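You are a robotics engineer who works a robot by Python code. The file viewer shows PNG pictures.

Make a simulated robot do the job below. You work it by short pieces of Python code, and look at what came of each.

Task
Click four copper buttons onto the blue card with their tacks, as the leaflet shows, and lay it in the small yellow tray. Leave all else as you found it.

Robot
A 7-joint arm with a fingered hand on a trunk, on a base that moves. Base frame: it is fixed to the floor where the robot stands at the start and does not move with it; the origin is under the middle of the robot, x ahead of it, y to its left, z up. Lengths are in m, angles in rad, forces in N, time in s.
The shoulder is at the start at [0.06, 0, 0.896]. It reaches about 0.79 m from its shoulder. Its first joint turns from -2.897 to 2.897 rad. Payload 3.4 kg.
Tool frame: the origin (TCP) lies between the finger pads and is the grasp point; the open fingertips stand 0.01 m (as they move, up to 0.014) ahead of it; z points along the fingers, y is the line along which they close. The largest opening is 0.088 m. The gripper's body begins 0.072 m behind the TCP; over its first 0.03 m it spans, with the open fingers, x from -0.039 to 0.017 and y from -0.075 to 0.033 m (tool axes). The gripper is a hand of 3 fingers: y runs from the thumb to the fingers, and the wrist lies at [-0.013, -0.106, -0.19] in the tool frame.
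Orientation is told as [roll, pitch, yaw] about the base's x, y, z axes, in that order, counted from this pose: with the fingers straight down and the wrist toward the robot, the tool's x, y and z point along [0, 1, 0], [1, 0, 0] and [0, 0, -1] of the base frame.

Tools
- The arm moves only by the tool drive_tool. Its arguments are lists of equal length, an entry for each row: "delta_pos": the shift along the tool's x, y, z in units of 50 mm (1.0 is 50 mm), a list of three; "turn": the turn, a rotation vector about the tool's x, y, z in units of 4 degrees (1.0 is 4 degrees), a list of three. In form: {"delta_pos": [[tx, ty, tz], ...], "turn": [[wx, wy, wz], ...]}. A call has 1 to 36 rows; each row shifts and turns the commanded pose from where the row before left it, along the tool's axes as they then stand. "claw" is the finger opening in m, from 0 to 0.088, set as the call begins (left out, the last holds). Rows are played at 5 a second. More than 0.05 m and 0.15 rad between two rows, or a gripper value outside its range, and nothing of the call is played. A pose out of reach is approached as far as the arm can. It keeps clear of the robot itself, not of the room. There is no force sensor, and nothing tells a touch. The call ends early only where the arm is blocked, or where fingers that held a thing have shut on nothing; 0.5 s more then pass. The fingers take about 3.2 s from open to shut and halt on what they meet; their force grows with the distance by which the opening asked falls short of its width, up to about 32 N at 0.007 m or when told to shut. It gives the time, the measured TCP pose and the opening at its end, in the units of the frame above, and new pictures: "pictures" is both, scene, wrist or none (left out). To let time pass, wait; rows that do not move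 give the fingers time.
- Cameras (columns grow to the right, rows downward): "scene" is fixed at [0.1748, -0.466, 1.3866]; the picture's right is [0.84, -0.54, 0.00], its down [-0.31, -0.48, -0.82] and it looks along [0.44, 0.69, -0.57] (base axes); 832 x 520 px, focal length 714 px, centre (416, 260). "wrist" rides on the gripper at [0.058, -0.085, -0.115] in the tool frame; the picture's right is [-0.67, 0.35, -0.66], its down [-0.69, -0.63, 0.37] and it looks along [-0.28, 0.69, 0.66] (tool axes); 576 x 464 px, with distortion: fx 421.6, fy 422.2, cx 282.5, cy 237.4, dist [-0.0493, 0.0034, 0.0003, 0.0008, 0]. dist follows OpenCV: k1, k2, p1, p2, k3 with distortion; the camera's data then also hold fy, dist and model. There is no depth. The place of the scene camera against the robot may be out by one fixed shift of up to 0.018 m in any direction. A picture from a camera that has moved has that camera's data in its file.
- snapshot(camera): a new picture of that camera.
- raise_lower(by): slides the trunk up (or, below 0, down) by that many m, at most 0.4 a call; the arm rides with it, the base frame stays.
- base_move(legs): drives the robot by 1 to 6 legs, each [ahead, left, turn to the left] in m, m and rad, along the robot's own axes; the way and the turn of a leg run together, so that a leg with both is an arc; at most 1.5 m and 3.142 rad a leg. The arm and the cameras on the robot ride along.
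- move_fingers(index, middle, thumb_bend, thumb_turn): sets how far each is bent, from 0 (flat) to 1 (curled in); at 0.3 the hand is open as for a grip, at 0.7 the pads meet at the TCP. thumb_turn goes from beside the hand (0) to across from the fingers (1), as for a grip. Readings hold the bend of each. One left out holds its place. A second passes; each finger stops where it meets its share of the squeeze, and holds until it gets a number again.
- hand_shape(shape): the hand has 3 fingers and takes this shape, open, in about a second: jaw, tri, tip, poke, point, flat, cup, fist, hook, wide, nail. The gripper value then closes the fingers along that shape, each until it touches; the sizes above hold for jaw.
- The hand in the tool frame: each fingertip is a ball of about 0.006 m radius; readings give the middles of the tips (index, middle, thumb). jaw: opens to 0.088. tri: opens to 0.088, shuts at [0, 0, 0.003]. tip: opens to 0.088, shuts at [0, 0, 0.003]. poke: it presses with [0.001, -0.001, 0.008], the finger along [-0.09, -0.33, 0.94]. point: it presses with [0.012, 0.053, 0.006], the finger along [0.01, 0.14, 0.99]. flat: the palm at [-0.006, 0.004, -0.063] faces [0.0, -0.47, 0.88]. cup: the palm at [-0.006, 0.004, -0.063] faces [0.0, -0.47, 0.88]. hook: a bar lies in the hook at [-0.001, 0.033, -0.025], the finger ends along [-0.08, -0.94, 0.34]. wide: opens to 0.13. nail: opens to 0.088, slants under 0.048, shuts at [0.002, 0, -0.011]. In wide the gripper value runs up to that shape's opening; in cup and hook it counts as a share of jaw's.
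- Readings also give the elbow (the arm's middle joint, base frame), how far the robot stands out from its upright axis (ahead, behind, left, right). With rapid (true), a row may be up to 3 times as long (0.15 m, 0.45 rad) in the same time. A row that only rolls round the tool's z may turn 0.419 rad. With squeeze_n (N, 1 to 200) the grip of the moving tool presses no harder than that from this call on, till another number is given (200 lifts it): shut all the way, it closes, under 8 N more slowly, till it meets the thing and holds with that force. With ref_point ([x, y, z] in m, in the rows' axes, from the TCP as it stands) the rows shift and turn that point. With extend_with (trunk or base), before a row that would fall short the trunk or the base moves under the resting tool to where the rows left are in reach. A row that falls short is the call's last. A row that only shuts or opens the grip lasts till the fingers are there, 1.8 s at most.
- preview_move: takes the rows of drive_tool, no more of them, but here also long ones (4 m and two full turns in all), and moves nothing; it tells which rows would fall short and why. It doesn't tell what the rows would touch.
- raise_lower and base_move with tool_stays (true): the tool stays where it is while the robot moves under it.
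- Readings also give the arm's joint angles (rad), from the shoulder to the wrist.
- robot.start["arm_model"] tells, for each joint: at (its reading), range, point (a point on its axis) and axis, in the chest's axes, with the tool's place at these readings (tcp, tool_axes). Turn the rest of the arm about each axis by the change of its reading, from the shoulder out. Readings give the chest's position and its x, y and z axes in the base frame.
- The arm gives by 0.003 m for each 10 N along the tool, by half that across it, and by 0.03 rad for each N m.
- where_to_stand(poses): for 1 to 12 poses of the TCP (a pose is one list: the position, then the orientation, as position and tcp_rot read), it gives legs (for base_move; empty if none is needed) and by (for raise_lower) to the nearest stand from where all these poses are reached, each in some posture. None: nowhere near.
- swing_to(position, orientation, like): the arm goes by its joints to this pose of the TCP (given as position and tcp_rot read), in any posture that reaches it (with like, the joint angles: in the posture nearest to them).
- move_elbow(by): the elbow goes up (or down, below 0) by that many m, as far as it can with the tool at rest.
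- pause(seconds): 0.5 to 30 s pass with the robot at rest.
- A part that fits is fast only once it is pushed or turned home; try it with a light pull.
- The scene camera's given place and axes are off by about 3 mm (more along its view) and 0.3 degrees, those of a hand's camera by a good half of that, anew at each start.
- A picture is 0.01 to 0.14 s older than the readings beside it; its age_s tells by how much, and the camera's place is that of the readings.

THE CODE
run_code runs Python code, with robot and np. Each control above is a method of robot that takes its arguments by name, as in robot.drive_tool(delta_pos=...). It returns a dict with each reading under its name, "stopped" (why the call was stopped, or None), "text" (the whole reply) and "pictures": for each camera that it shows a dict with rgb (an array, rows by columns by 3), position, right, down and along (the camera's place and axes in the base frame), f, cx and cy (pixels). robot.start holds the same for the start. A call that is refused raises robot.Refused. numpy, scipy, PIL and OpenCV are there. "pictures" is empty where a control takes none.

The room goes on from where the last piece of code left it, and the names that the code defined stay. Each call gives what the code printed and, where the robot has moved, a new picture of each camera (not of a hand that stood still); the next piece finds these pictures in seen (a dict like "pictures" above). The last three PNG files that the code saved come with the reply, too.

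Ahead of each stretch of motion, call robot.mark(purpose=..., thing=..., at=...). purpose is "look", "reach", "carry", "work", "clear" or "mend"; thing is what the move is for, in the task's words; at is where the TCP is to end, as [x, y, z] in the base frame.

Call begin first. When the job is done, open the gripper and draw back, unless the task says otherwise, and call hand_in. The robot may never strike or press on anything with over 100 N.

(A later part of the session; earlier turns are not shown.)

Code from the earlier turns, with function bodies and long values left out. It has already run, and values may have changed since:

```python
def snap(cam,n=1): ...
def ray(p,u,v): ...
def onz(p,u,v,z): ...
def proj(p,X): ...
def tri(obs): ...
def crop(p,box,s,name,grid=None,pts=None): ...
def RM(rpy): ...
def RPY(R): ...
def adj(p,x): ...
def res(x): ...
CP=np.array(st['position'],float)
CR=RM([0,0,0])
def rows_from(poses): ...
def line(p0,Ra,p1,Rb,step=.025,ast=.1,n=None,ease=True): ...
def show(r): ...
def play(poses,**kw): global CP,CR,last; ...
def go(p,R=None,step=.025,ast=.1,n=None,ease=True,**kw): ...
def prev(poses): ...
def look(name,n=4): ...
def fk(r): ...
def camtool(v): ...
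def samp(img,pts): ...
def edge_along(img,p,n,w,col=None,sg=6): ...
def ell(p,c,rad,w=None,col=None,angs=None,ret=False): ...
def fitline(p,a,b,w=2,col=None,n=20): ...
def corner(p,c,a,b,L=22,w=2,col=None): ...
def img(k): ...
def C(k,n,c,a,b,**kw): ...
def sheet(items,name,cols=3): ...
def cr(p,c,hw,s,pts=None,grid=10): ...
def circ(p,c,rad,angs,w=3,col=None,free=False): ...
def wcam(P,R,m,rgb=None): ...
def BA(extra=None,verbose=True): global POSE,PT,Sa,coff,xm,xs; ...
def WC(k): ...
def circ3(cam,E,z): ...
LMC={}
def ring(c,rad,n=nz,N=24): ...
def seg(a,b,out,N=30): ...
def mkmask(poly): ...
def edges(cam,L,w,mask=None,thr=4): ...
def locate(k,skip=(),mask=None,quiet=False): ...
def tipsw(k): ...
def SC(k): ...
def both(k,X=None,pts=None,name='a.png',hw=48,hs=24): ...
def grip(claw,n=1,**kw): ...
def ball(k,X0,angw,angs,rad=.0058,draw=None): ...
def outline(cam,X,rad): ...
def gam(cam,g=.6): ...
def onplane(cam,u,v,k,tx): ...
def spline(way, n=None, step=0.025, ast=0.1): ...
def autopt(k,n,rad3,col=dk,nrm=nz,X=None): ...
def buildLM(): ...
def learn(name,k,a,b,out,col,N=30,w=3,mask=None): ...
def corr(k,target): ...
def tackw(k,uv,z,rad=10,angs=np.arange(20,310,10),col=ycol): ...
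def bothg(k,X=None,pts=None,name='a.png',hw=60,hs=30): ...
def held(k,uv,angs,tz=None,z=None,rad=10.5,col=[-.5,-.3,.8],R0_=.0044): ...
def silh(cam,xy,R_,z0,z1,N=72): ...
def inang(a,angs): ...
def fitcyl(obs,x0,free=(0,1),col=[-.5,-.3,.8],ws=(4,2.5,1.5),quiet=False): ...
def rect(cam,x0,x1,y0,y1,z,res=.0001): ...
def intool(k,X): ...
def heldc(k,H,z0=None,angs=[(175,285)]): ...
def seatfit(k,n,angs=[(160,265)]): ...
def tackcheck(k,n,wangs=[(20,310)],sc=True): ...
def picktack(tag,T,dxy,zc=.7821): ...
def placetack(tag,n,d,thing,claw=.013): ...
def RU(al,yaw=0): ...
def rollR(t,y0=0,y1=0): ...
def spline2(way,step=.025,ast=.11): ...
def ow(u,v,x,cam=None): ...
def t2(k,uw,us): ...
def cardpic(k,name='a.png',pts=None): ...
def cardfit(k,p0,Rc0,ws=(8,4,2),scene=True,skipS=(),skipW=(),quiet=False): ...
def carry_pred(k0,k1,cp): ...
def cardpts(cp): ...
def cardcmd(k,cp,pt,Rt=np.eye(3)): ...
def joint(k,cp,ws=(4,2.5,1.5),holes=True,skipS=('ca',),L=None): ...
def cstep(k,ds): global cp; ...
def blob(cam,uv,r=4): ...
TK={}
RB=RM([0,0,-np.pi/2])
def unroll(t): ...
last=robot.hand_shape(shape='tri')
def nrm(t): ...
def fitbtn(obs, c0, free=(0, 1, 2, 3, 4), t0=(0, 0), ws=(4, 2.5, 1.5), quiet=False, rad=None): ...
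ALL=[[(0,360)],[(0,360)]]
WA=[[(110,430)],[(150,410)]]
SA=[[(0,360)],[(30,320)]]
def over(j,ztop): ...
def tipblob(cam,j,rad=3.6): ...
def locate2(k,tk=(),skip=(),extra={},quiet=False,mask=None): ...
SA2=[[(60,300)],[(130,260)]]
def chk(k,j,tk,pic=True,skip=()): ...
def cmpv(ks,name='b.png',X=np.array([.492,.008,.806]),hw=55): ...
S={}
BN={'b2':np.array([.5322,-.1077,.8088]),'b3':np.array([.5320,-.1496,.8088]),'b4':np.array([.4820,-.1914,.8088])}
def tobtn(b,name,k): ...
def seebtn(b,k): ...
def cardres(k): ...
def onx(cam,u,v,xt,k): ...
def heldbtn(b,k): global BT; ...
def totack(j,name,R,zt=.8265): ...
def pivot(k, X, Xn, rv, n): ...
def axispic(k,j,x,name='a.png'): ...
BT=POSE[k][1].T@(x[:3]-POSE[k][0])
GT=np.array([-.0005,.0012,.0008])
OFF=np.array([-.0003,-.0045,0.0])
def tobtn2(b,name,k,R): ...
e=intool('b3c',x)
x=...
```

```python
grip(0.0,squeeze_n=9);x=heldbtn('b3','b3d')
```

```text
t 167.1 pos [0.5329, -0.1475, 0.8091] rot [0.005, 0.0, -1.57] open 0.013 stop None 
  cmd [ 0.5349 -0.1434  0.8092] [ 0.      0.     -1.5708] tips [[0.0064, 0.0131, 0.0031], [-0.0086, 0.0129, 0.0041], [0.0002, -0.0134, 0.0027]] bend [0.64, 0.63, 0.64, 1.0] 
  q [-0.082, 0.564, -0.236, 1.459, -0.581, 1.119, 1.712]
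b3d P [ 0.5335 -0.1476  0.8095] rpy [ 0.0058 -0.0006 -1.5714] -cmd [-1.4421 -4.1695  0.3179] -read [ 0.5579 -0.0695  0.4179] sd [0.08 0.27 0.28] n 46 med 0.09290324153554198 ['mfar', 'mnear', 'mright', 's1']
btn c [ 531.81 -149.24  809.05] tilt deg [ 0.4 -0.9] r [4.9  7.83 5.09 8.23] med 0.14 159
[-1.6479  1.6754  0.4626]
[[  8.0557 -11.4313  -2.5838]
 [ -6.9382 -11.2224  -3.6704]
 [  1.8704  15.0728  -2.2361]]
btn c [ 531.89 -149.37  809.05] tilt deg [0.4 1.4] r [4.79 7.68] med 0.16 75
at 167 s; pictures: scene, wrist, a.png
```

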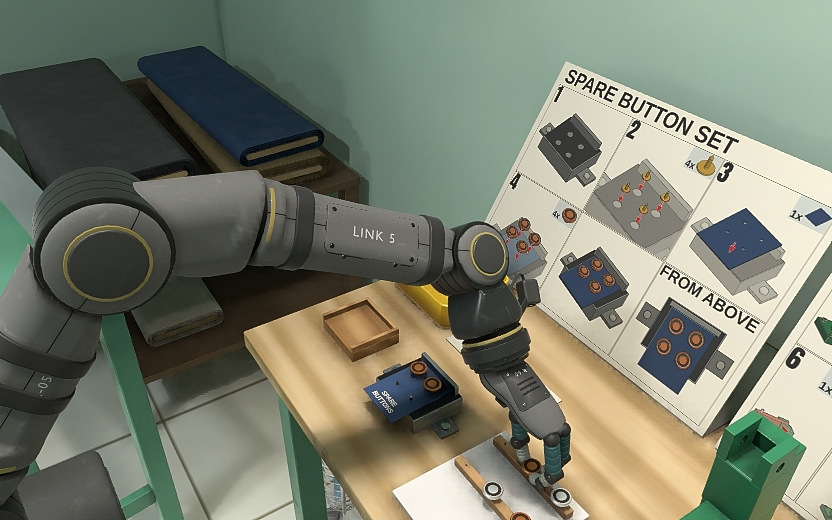

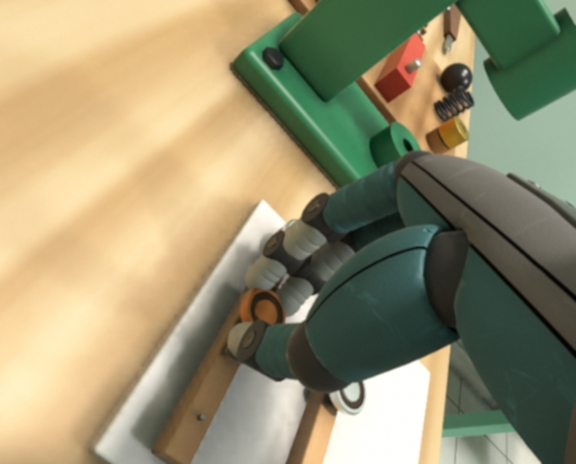

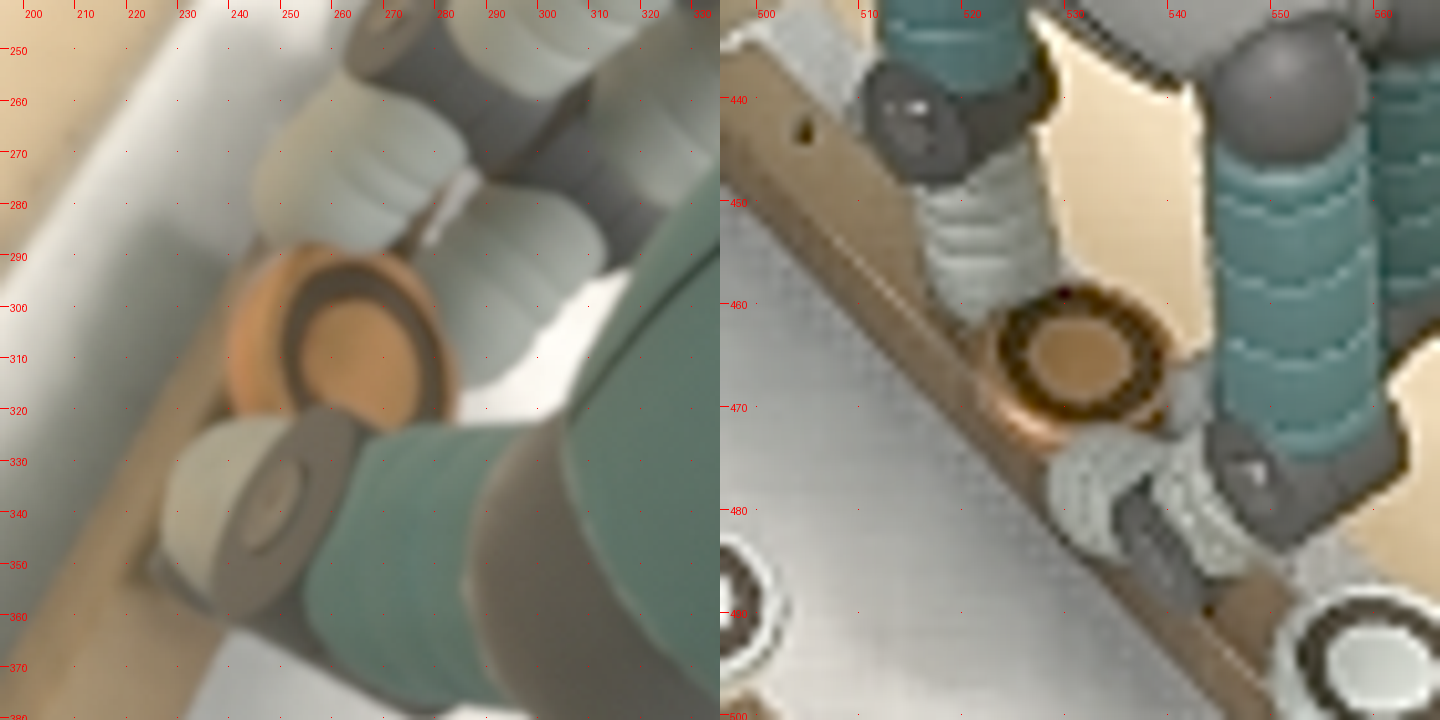

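```python
LMC.pop('b3')
OFF=np.array([-.001,-.0048,.0005])
def totack(j,name,R,zt=.8295):
    robot.mark(purpose='carry',thing=name,at=(np.r_[TK[j][:2],.816]-R@BT).tolist())
    c=np.r_[TK[j][:2],zt]-R@BT-OFF;d=(c-CP)*[1,1,0];d/=np.linalg.norm(d)
    play(spline([(CP+[0,0,.014],CR,2),(CP+d*.018+[0,0,.029],R,1.5),(c-d*.014+[0,0,.009],R),(c,R,2)]))
totack('j1','third copper button',RB)
x,x1=chk('b3e','j1',[])
axispic('b3e','j1',x,'b.png')
```

```text
t 170.3 pos [0.4812, 0.0209, 0.8282] rot [0.0, 0.001, -1.57] open 0.0115 stop None 
  cmd [0.4835 0.0279 0.8295] [ 0.      0.     -1.5708] tips [[0.007, 0.0119, 0.0041], [-0.0069, 0.0132, 0.0037], [-0.0004, -0.0143, 0.003]] bend [0.64, 0.63, 0.64, 1.0] 
  q [-0.415, 0.403, -0.138, 1.621, -0.576, 1.361, 2.044]
b3e P [0.481  0.0214 0.829 ] rpy [-0.0018  0.0006 -1.57  ] -cmd [-2.5388 -6.4498 -0.4419] -read [-0.2393  0.5053  0.8207] {'b4': 0.4, 's1': -0.0, 's2': 0.2, 'la': -0.1, 'lb': 0.3, 'ld': -0.5, 'mfar': 0.1, 'mleft': 0.0, 'mright': 0.1, 'fe_in': 0.3, 'fe_out': 0.3, 'jleft': -0.1, 'jback': -0.1} {}
btn c [479.33  21.06 828.8 ] tilt deg [0.2 0.9] r [5.   7.88 5.4  8.44] med 0.14 123
  both: tool [-1.63  0.35  0.22] vs tack [-1.53 -0.32 18.  ]
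btn c [479.19  20.75 828.56] tilt deg [1.5 1.2] r [4.97 7.89] med 0.1 74
  wrist: tool [-1.77  0.65  0.46] vs tack [-1.66 -0.63 17.76] px [265.94 314.25]
top-tack [-1.5258 -0.3245 18.0021] bottom-tack [-1.6805 -0.2837  8.2034]
at 170 s; pictures: scene, wrist, a.png, b.png
```

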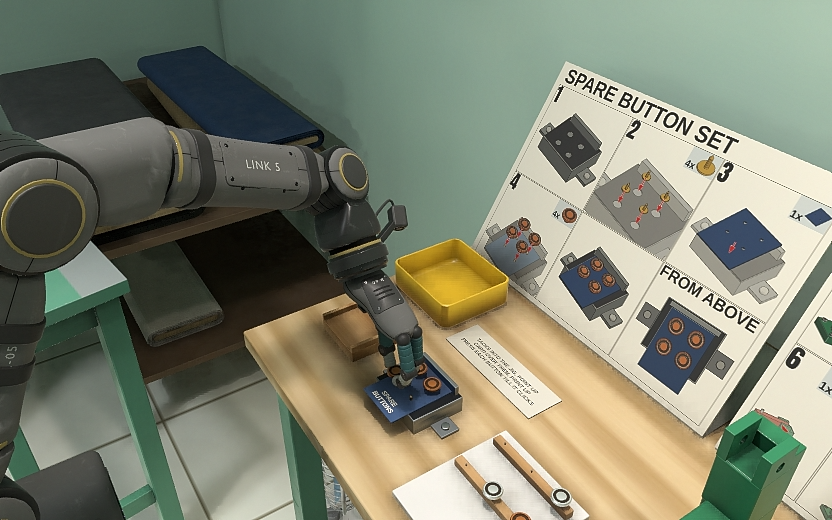

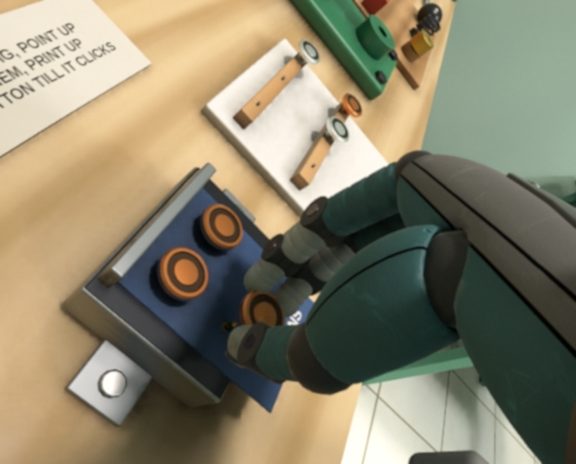

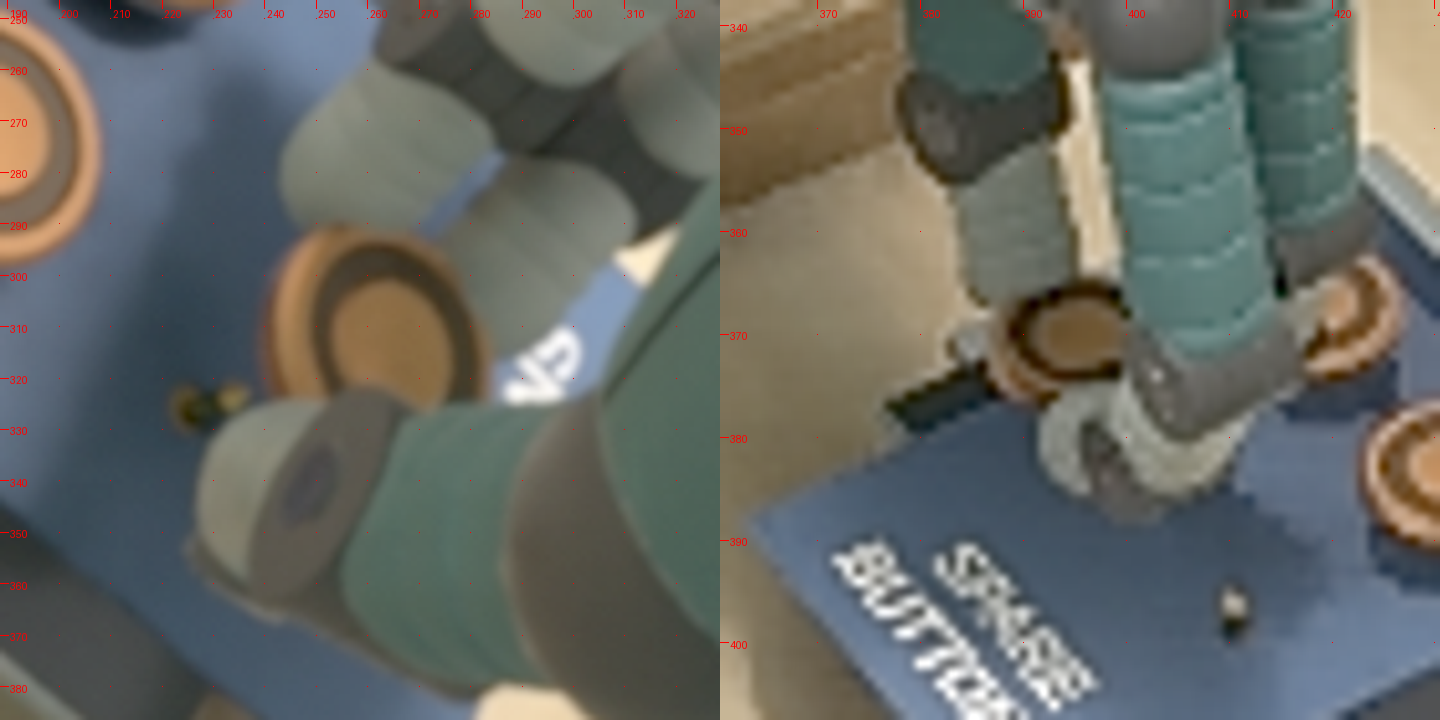

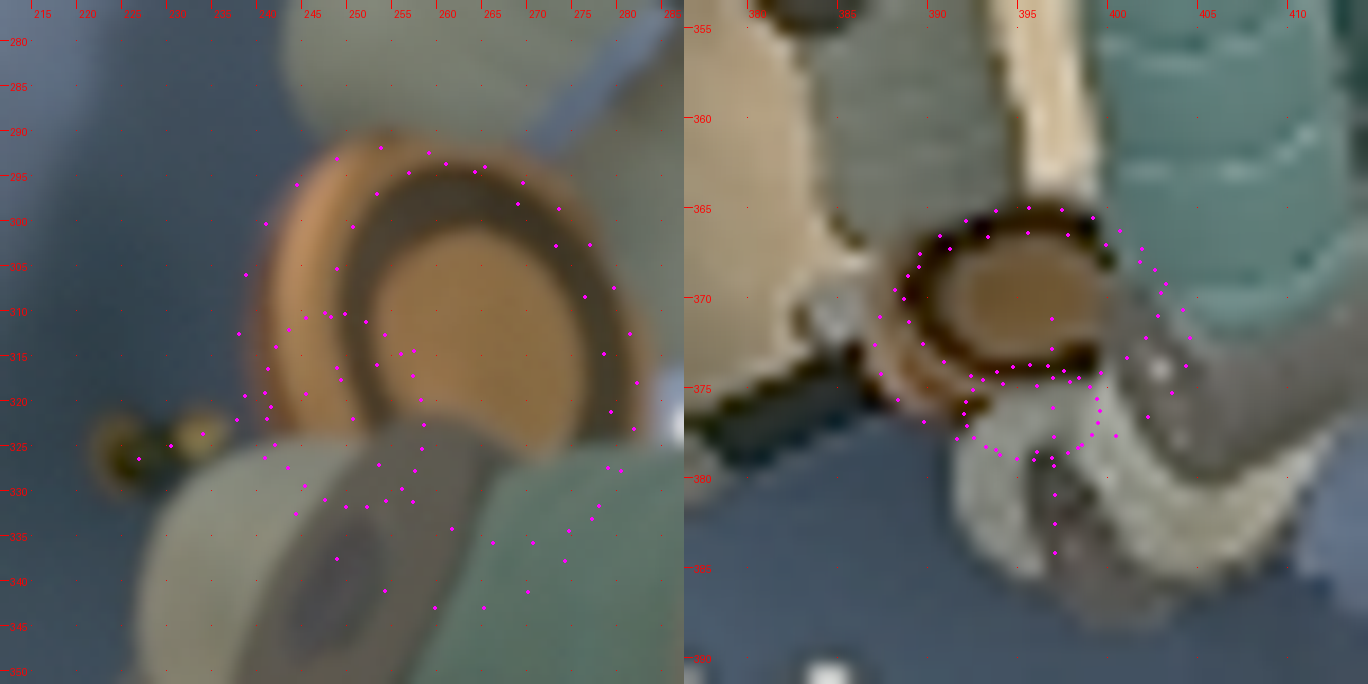

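```python
for j in ['j2','j3']: S[j]=fitbtn([(WC('b3e'),ALL),(SC('b3a'),ALL)],np.r_[TK[j][:2],.8163])
BT=np.array([-.0017,.0005,.00035])
go(CP+[.0011,.0001,-.0052],n=2)
x,x1=chk('b3f','j1',[])
```

```text
btn c [509.99  22.3  816.68] tilt deg [ 1.4 -1. ] r [4.9  7.87 4.96 7.61] med 0.08 192
btn c [508.65  -7.14 816.5 ] tilt deg [ 3.2 -1.2] r [4.98 7.87 5.01 7.79] med 0.09 192
t 171.1 pos [0.4824, 0.0223, 0.8232] rot [0.0, 0.001, -1.57] open 0.0115 stop None 
  cmd [0.4846 0.028  0.8243] [ 0.      0.     -1.5708] tips [[0.007, 0.0119, 0.0041], [-0.0069, 0.0132, 0.0037], [-0.0004, -0.0143, 0.003]] bend [0.64, 0.63, 0.64, 1.0] 
  q [-0.414, 0.414, -0.138, 1.623, -0.576, 1.351, 2.049]
b3f P [0.4821 0.0217 0.8238] rpy [-0.0019  0.0011 -1.5697] -cmd [-2.4528 -6.2291 -0.4278] -read [-0.2533 -0.5739  0.6348] {'b4': 0.4, 's1': 0.1, 's2': 0.2, 'la': -0.0, 'lb': 0.4, 'ld': -0.5, 'mfar': 0.2, 'mleft': 0.1, 'mright': 0.1, 'fe_in': 0.4, 'fe_out': 0.4, 'jleft': -0.1, 'jback': -0.1} {}
btn c [480.46  21.57 823.54] tilt deg [-1.1 -0.8] r [5.16 8.01 5.19 8.13] med 0.12 121
  both: tool [-1.69  0.16  0.29] vs tack [-0.39  0.19 12.74]
btn c [480.46  21.16 823.49] tilt deg [1.4 1.3] r [4.97 7.85] med 0.1 75
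  wrist: tool [-1.69  0.56  0.35] vs tack [-0.4  -0.22 12.69] px [265.89 314.21]
at 171 s; pictures: scene, wrist, a.png
```

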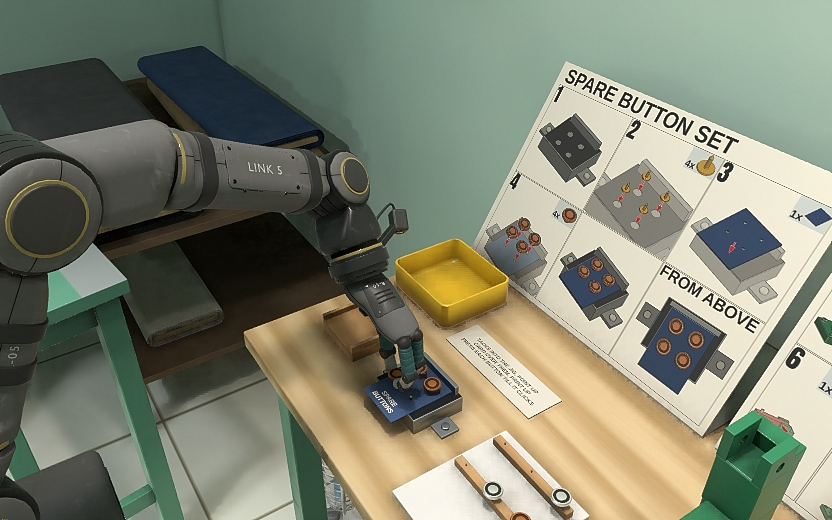

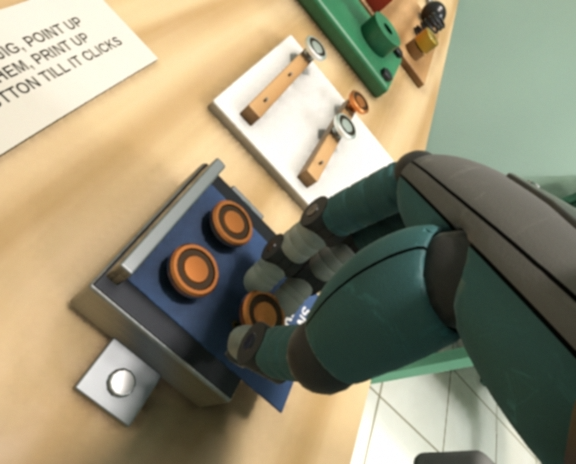

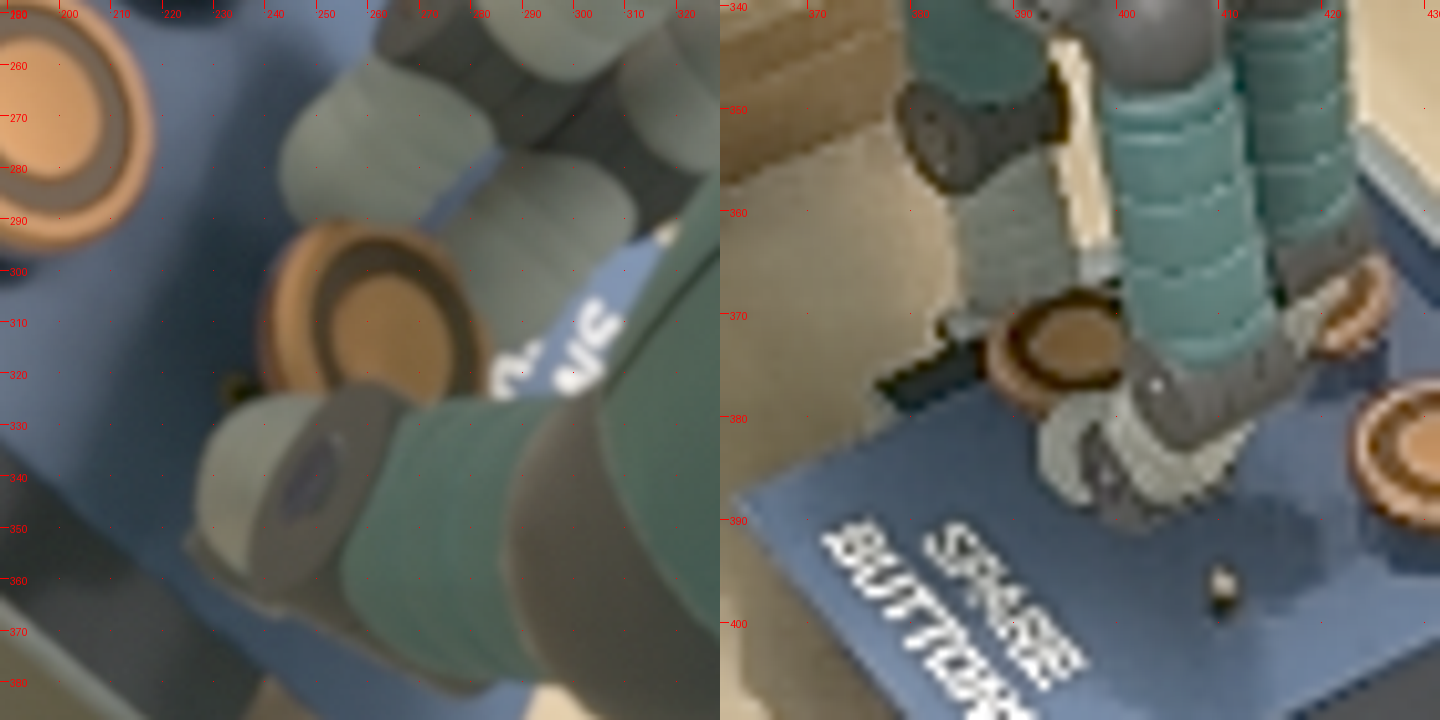

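```python
go(CP+[.0003,0,-.005],n=3)
x,x1=chk('b3g','j1',[])
```

```text
t 172.1 pos [0.4824, 0.0232, 0.8171] rot [0.0, 0.001, -1.57] open 0.0115 stop None 
  cmd [0.4849 0.028  0.8193] [ 0.      0.     -1.5708] tips [[0.007, 0.0119, 0.0041], [-0.0069, 0.0132, 0.0037], [-0.0004, -0.0143, 0.003]] bend [0.64, 0.63, 0.64, 1.0] 
  q [-0.415, 0.426, -0.138, 1.625, -0.576, 1.34, 2.058]
b3g P [0.483  0.0225 0.8184] rpy [-0.002   0.0007 -1.5697] -cmd [-1.9134 -5.4913 -0.8458] -read [ 0.5861 -0.7362  1.3169] {'b4': 0.5, 's1': 0.1, 's2': 0.1, 'la': -0.1, 'ld': -0.6, 'mfar': 0.1, 'mleft': -0.0, 'mright': 0.0, 'fe_in': 0.3, 'fe_out': 0.3, 'jleft': -0.1, 'jback': -0.1} {}
btn c [481.51  21.89 818.32] tilt deg [0.  3.2] r [4.79 7.64 5.38 8.65] med 0.14 124
  both: tool [-1.48  0.57  0.1 ] vs tack [0.65 0.51 7.52]
btn c [481.39  21.69 818.07] tilt deg [0.6 3.4] r [4.81 7.67] med 0.15 75
  wrist: tool [-1.6   0.78  0.35] vs tack [0.53 0.31 7.27] px [265.94 313.62]
at 172 s; pictures: scene, wrist, a.png
```

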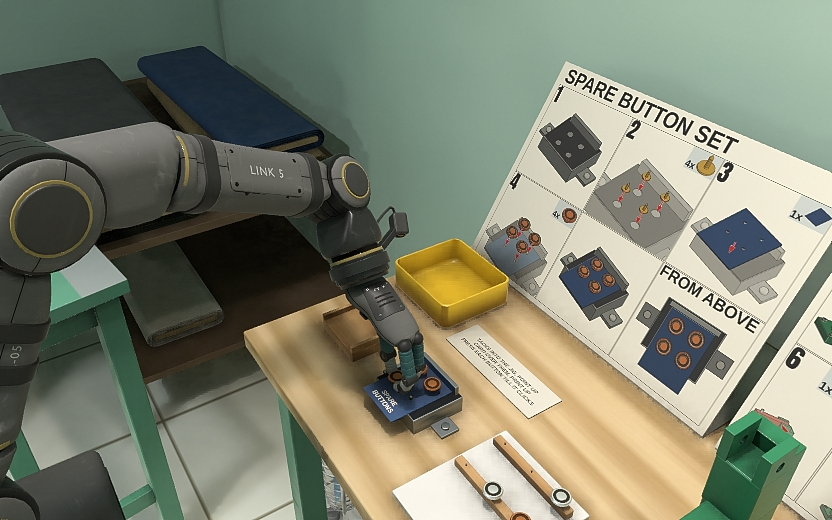

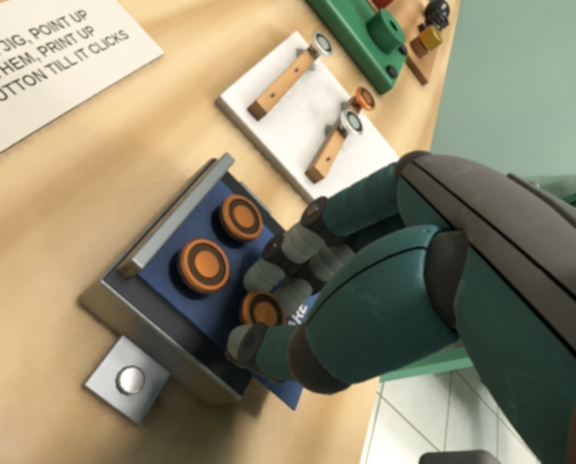

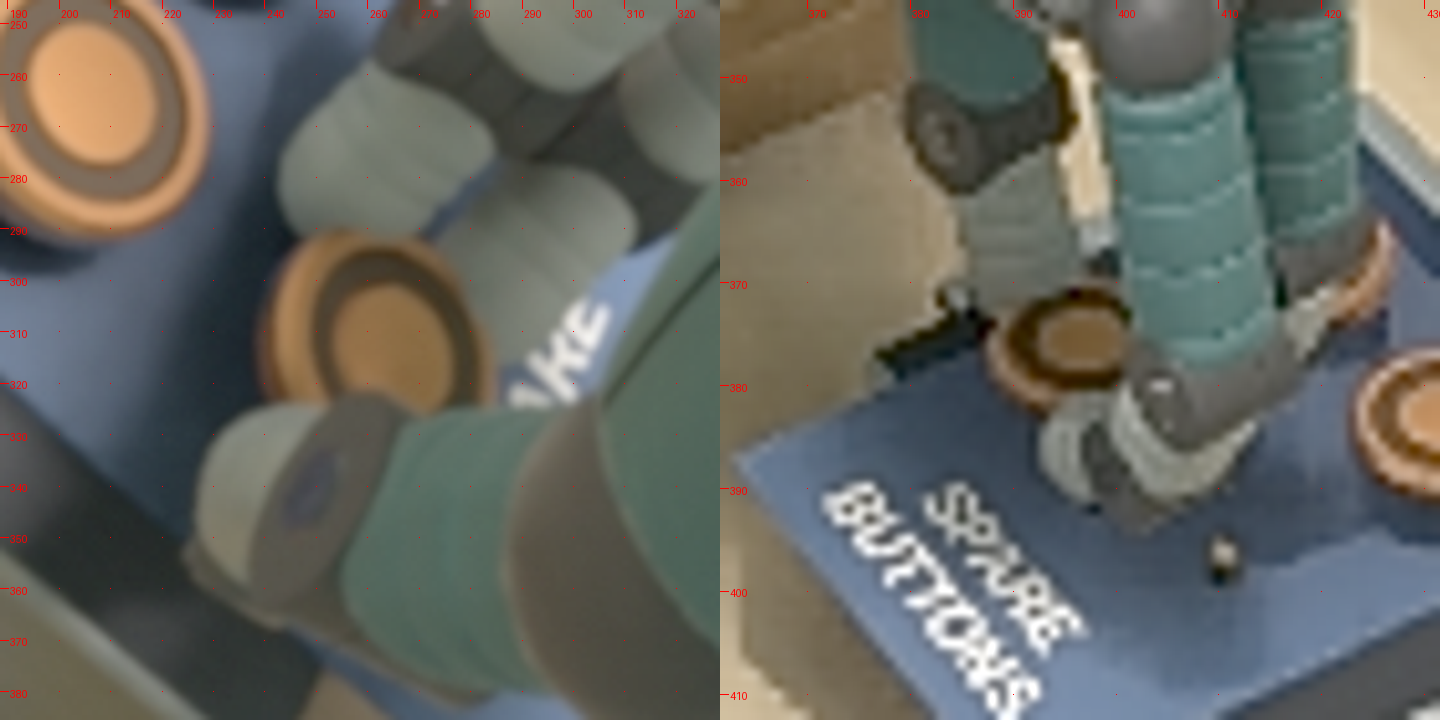

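```python
robot.mark(purpose='work',thing='third copper button',at=(POSE['b3g'][0]-[0,0,.003]).tolist())
go(CP+[-.0002,-.0002,-.0068],n=3,claw=0.0,squeeze_n=18)
x,x1=chk('b3h','j1',[]);cardres('b3g');cardres('b3h')
def others(k,js):
    for j in js:
        y=fitbtn([(WC(k),ALL)],S[j][:3],free=(0,1),quiet=True)
        o,d=ray(WC(k),*proj(WC(k),y[:3]));t=((S[j][:2]-o[:2])@d[:2])/(d[:2]@d[:2]);print(k,j,'xy at same z',((y[:3]-S[j][:3])*1e3).round(2)[:2],'or as height',((o+t*d-S[j][:3])*1e3).round(2))
others('b3g',['j2','j3']);others('b3h',['j2','j3'])
```

```text
t 173.2 pos [0.4836, 0.0237, 0.8141] rot [0.003, 0.0, -1.569] open 0.0114 stop None 
  cmd [0.4847 0.0278 0.8125] [ 0.      0.     -1.5708] tips [[0.0064, 0.0102, 0.0022], [-0.0069, 0.0132, 0.0037], [-0.0007, -0.0136, 0.002]] bend [0.67, 0.64, 0.64, 1.0] 
  q [-0.375, 0.429, -0.093, 1.625, -0.595, 1.339, 2.072]
b3h P [0.4836 0.0216 0.815 ] rpy [ 0.0013  0.0005 -1.57  ] -cmd [-1.0623 -6.1969  2.5233] -read [ 0.0372 -2.1417  0.8859] {'b4': 0.4, 's1': 0.1, 's2': 0.2, 'la': -0.1, 'ld': -0.6, 'mfar': 0.1, 'mleft': -0.0, 'mright': 0.0, 'fe_in': 0.4, 'fe_out': 0.3, 'jleft': -0.1, 'jback': -0.0} {}
btn c [481.67  21.38 815.54] tilt deg [-1.8 -1.8] r [5.08 7.94 5.08 8.17] med 0.12 122
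  both: tool [-1.96  0.18 -0.56] vs tack [0.82 0.   4.74]
btn c [481.23  20.4  814.63] tilt deg [ 0.1 -0.6] r [4.97 7.86] med 0.11 73
  wrist: tool [-2.41  1.16  0.35] vs tack [ 0.37 -0.98  3.83] px [267.83 314.24]
b3g {'ca': [-0.84, -0.71, -0.57], 'cb': [1.12, 1.19, 0.92], 'cc': [0.7, 0.9, -1.26], 'cd': [-0.24, -0.31, -0.26]}
b3h {'ca': [-0.39, -0.24, -0.21], 'cb': [1.12, 1.28, 1.13], 'cc': [-0.07, 0.14, 0.98], 'cd': [-0.0, -0.15, -0.44]}
b3g j2 xy at same z [ 0.15 -0.01] or as height [ 0.13 -0.05 -0.05]
b3g j3 xy at same z [ 0.33 -0.03] or as height [ 0.31 -0.08 -0.06]
b3h j2 xy at same z [0.09 0.05] or as height [ 0.07 -0.02 -0.09]
b3h j3 xy at same z [0.09 0.02] or as height [ 0.08 -0.02 -0.04]
at 173 s; pictures: scene, wrist, a.png
```

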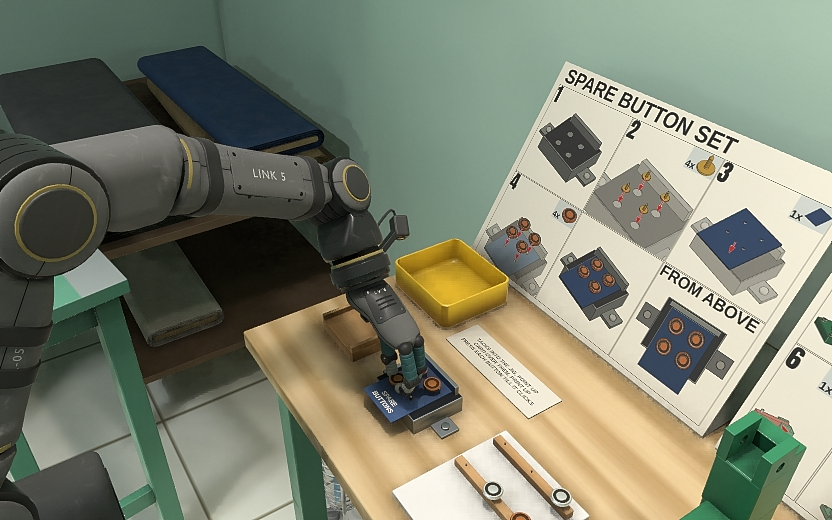

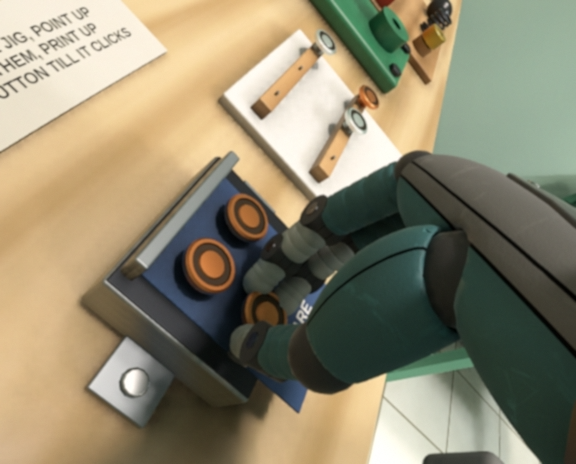

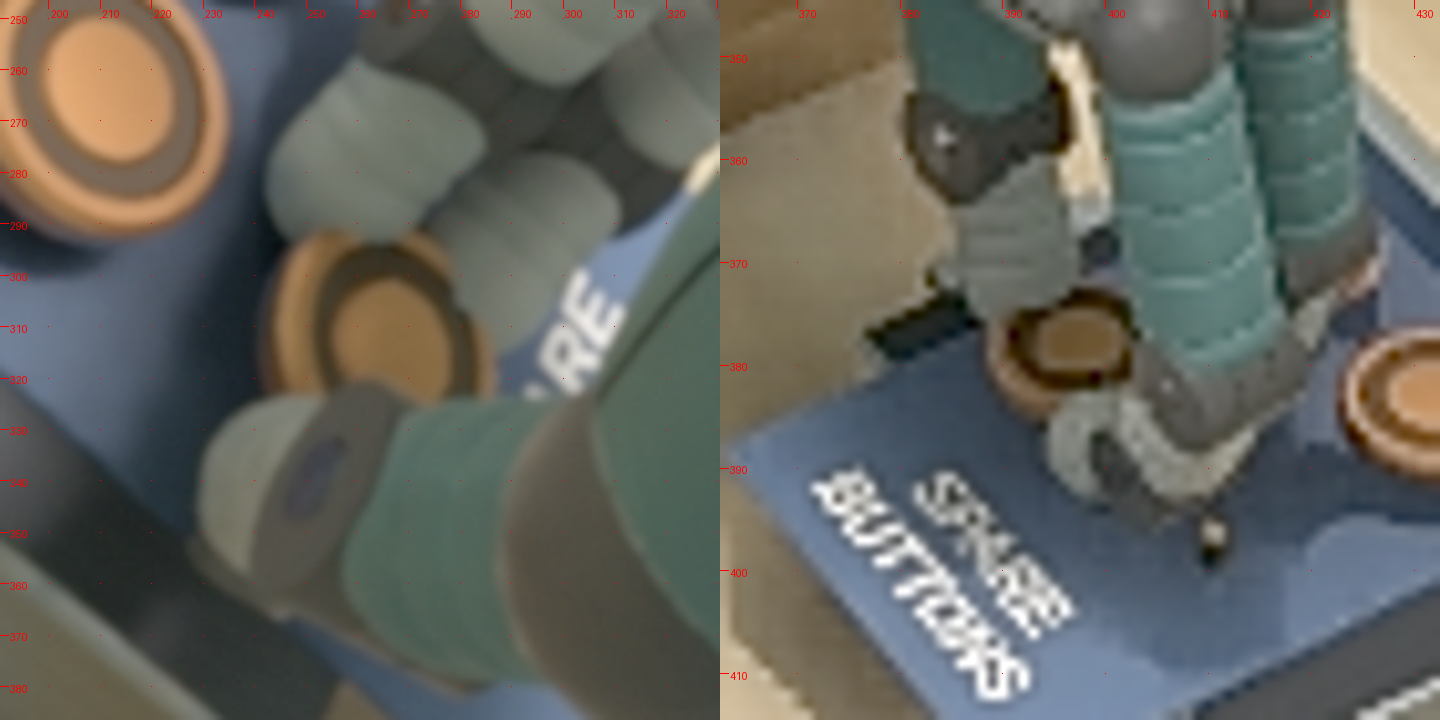

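```python
go(CP+[0,0,.0061],n=2)
x,x1=chk('b3i','j1',[]);cardres('b3i');others('b3i',['j2','j3']);cmpv(['b3h','b3i'])
```

```text
t 174.1 pos [0.4833, 0.0236, 0.8177] rot [-0.001, 0.0, -1.568] open 0.011 stop None 
  cmd [0.4847 0.0278 0.8186] [ 0.      0.     -1.5708] tips [[0.0079, 0.0108, 0.0034], [-0.0069, 0.0132, 0.0037], [-0.0004, -0.0135, 0.0034]] bend [0.65, 0.64, 0.64, 1.0] 
  q [-0.377, 0.422, -0.093, 1.623, -0.593, 1.347, 2.066]
b3i P [0.4834 0.0223 0.818 ] rpy [-0.002   0.0012 -1.5695] -cmd [-1.3162 -5.4175 -0.5419] -read [ 0.0833 -1.2624  0.3208] {'b4': 0.5, 's1': 0.1, 's2': 0.3, 'la': -0.0, 'ld': -0.5, 'mfar': 0.1, 'mleft': 0.1, 'mright': 0.1, 'fe_in': 0.3, 'fe_out': 0.3, 'jleft': -0.1, 'jback': -0.1} {}
btn c [481.87  21.98 818.09] tilt deg [ 0.3 -2.3] r [5.19 8.04 4.93 7.85] med 0.11 119
  both: tool [-1.51  0.36 -0.07] vs tack [1.02 0.6  7.29]
btn c [481.65  21.64 817.67] tilt deg [ 0.7 -2.4] r [5.21 8.08] med 0.12 70
  wrist: tool [-1.74  0.7   0.35] vs tack [0.8  0.26 6.87] px [266.11 314.01]
b3i {'ca': [-2.05, -1.72, -1.25], 'cb': [1.05, 0.82, 0.12], 'cc': [2.21, 2.21, -1.59], 'cd': [-1.71, -0.88, -0.01]}
b3i j2 xy at same z [ 0.43 -0.55] or as height [ 0.55 -0.19  0.48]
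b3i j3 xy at same z [ 0.54 -0.16] or as height [ 0.54 -0.15  0.02]
at 175 s; pictures: scene, wrist, a.png, b.png
```

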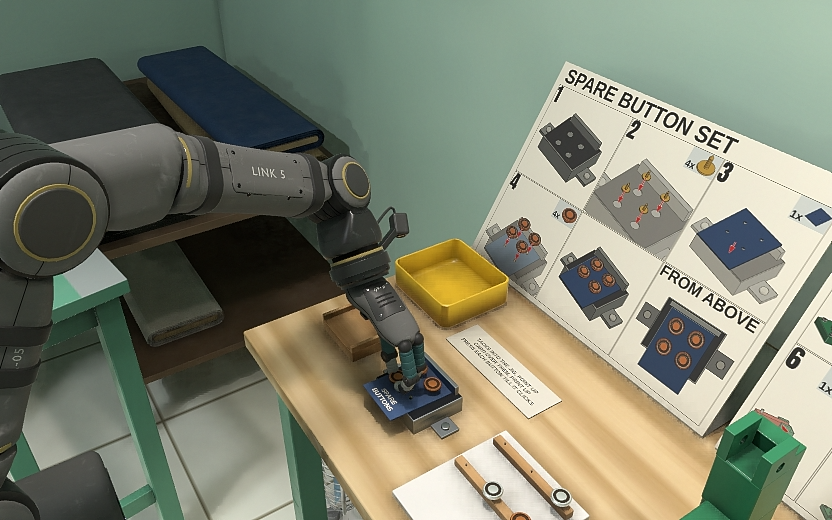

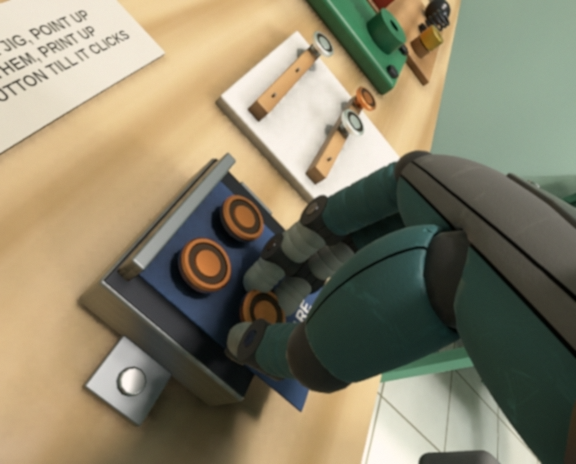

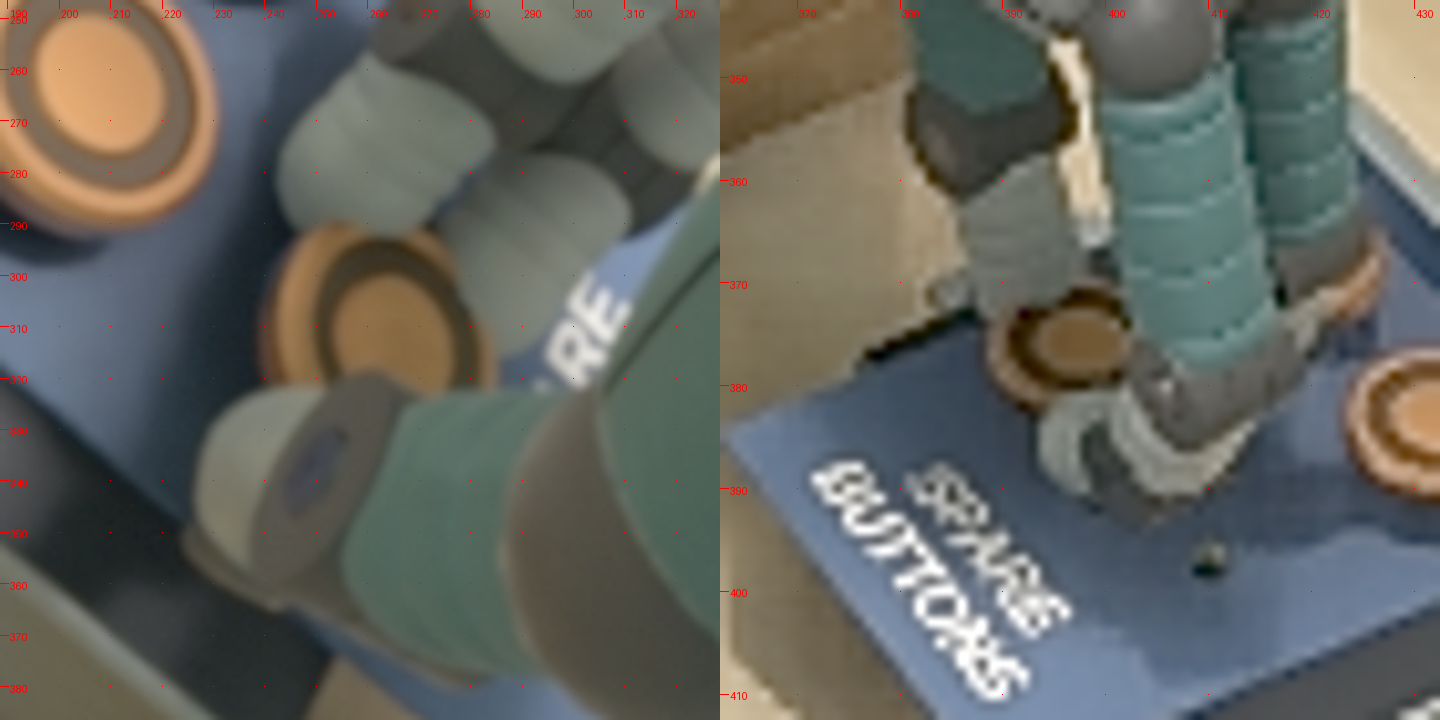

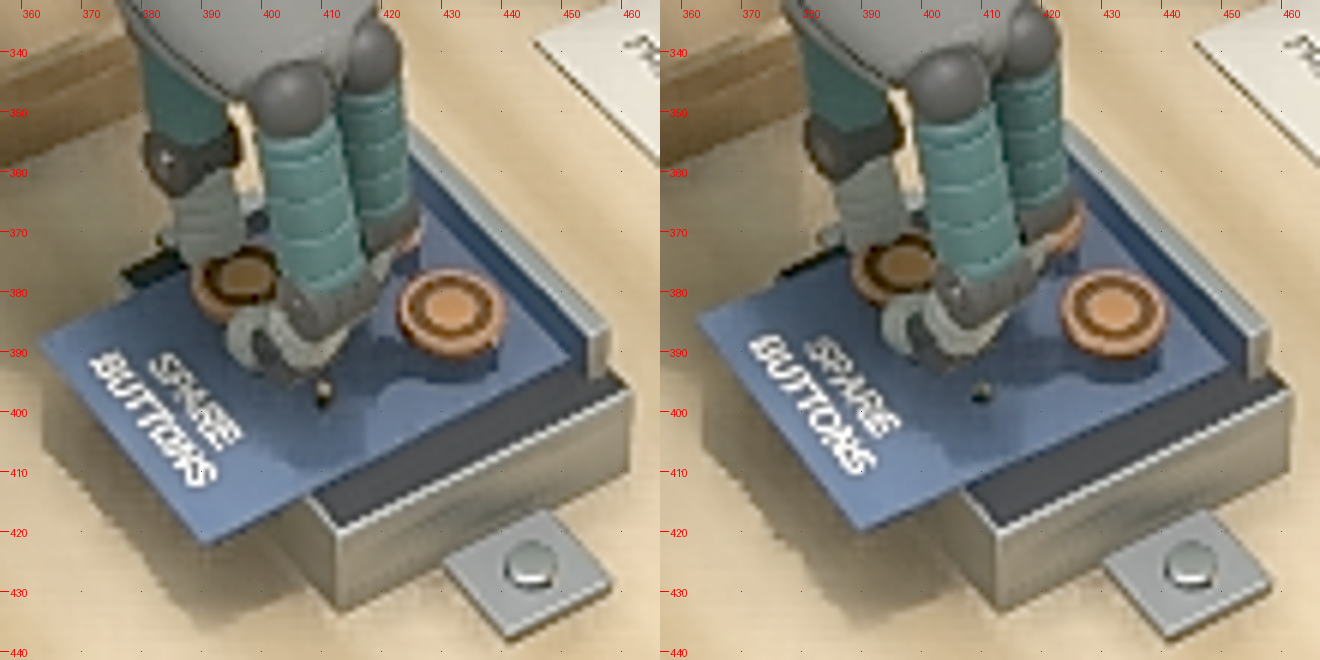

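```python
go(CP+[-.0005,-.0004,-.0025],n=2)
robot.mark(purpose='clear',thing='third copper button',at=(POSE['b3i'][0]+[0,0,.014]).tolist())
grip(.0255)
k='b3j';look(k);locate2(k);cardres(k);others(k,['j2','j3']);bothg(k,X=np.r_[TK['j1'][:2],.814],hw=90,hs=50)
S['j1']=fitbtn([(WC(k),WA),(SC(k),SA2)],np.r_[TK['j1'][:2],.8163])
RD=RM([0,0,np.radians(-135)])
prev([(CP+[0,0,.02],RB),(np.array([.482,-.187,.83]),RD),(np.array([.482,-.187,.81]),RD),(np.array([.482,-.187,.84]),RD),(np.array([.482,-.003,.84]),RD),(np.array([.482,-.003,.812]),RD),(np.array([.482,-.003,.87]),RD),(np.array([.65,.15,.87]),RD),(np.array([.65,.15,.80]),RD)])
print(last['text'])
```

```text
t 177.9 pos [0.4828, 0.0236, 0.8147] rot [0.003, 0.001, -1.569] open 0.0111 stop None 
  cmd [0.4842 0.0274 0.8161] [ 0.      0.     -1.5708] tips [[0.0079, 0.0108, 0.0034], [-0.0069, 0.0132, 0.0037], [-0.001, -0.0124, 0.0021]] bend [0.65, 0.63, 0.65, 1.0] 
  q [-0.379, 0.426, -0.093, 1.627, -0.593, 1.344, 2.072]
t 179.2 pos [0.4825, 0.0229, 0.815] rot [0.002, 0.001, -1.569] open 0.0244 stop None 
  cmd [0.4842 0.0274 0.8161] [ 0.      0.     -1.5708] tips [[0.0068, 0.0176, 0.0034], [-0.0072, 0.0198, 0.0045], [-0.0008, -0.02, 0.0027]] bend [0.59, 0.57, 0.59, 1.0] 
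  q [-0.377, 0.426, -0.093, 1.628, -0.593, 1.342, 2.072]
b3j P [0.483  0.0222 0.8154] rpy [-0.0018  0.0009 -1.5699] -cmd [-1.1954 -5.1933 -0.6942] -read [ 0.5041 -0.7381  0.3684] {'b4': 0.5, 's1': 0.0, 's2': 0.2, 'la': 0.0, 'ld': -0.5, 'mfar': 0.1, 'mleft': 0.1, 'mright': 0.0, 'fe_in': 0.3, 'fe_out': 0.3, 'jleft': -0.1, 'jback': -0.0} {}
b3j {'ca': [-0.11, -0.06, -0.17], 'cb': [0.98, 1.0, 1.02], 'cc': [-1.35, -1.15, 1.11], 'cd': [1.51, 1.11, 0.7]}
b3j j2 xy at same z [-0.98 -1.13] or as height [-0.51  0.18  1.72]
b3j j3 xy at same z [ 0.24 -0.1 ] or as height [ 0.25 -0.07  0.04]
btn c [481.35  20.71 815.63] tilt deg [-0.3 -0.7] r [5.01 7.87 5.13 8.08] med 0.11 124
would fall short: row 8, 9 (row 8: joint 6 at its end (1 is at the shoulder); short by 0.189 m and 0.0 rad; no clear posture reaches the last pose from here; it does with the base 0.2 m ahead and 0.0 to the left; with extend_with the robot looks for a place from which the rows are in reach)
fingertips at the last pose, as now bent (base frame): [[0.64, 0.128, 0.796], [0.629, 0.136, 0.795], [0.661, 0.16, 0.796]]
time_s: 179.2
position: [0.4825, 0.0229, 0.815]
tcp_rot: [0.002, 0.001, -1.569]
opening: 0.0244
shape: tri
bend: [0.59, 0.57, 0.59, 1.0]
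fingertips: [[0.0068, 0.0176, 0.0034], [-0.0072, 0.0198, 0.0045], [-0.0008, -0.02, 0.0027]]
joint angles: [-0.377, 0.426, -0.093, 1.628, -0.593, 1.342, 2.072]
elbow: [0.1893, 0.0492, 1.1174]
joints allow a turn about the tool's z of: [1.396, -1.396]
trunk travel left (down, up): [-0.369, 0.221]
robot x, y, heading: [0.0022, -0.0025, 0.001]
stands out: [0.56, 0.245, 0.24, 0.236]
chest position: [-0.0009, -0.0002, 0.8946]
chest axes: [[1.0, 0.0, 0.0002], [0.0, 1.0, -0.0007], [-0.0002, 0.0007, 1.0]]
at 179 s; pictures: scene, wrist, a.png
```

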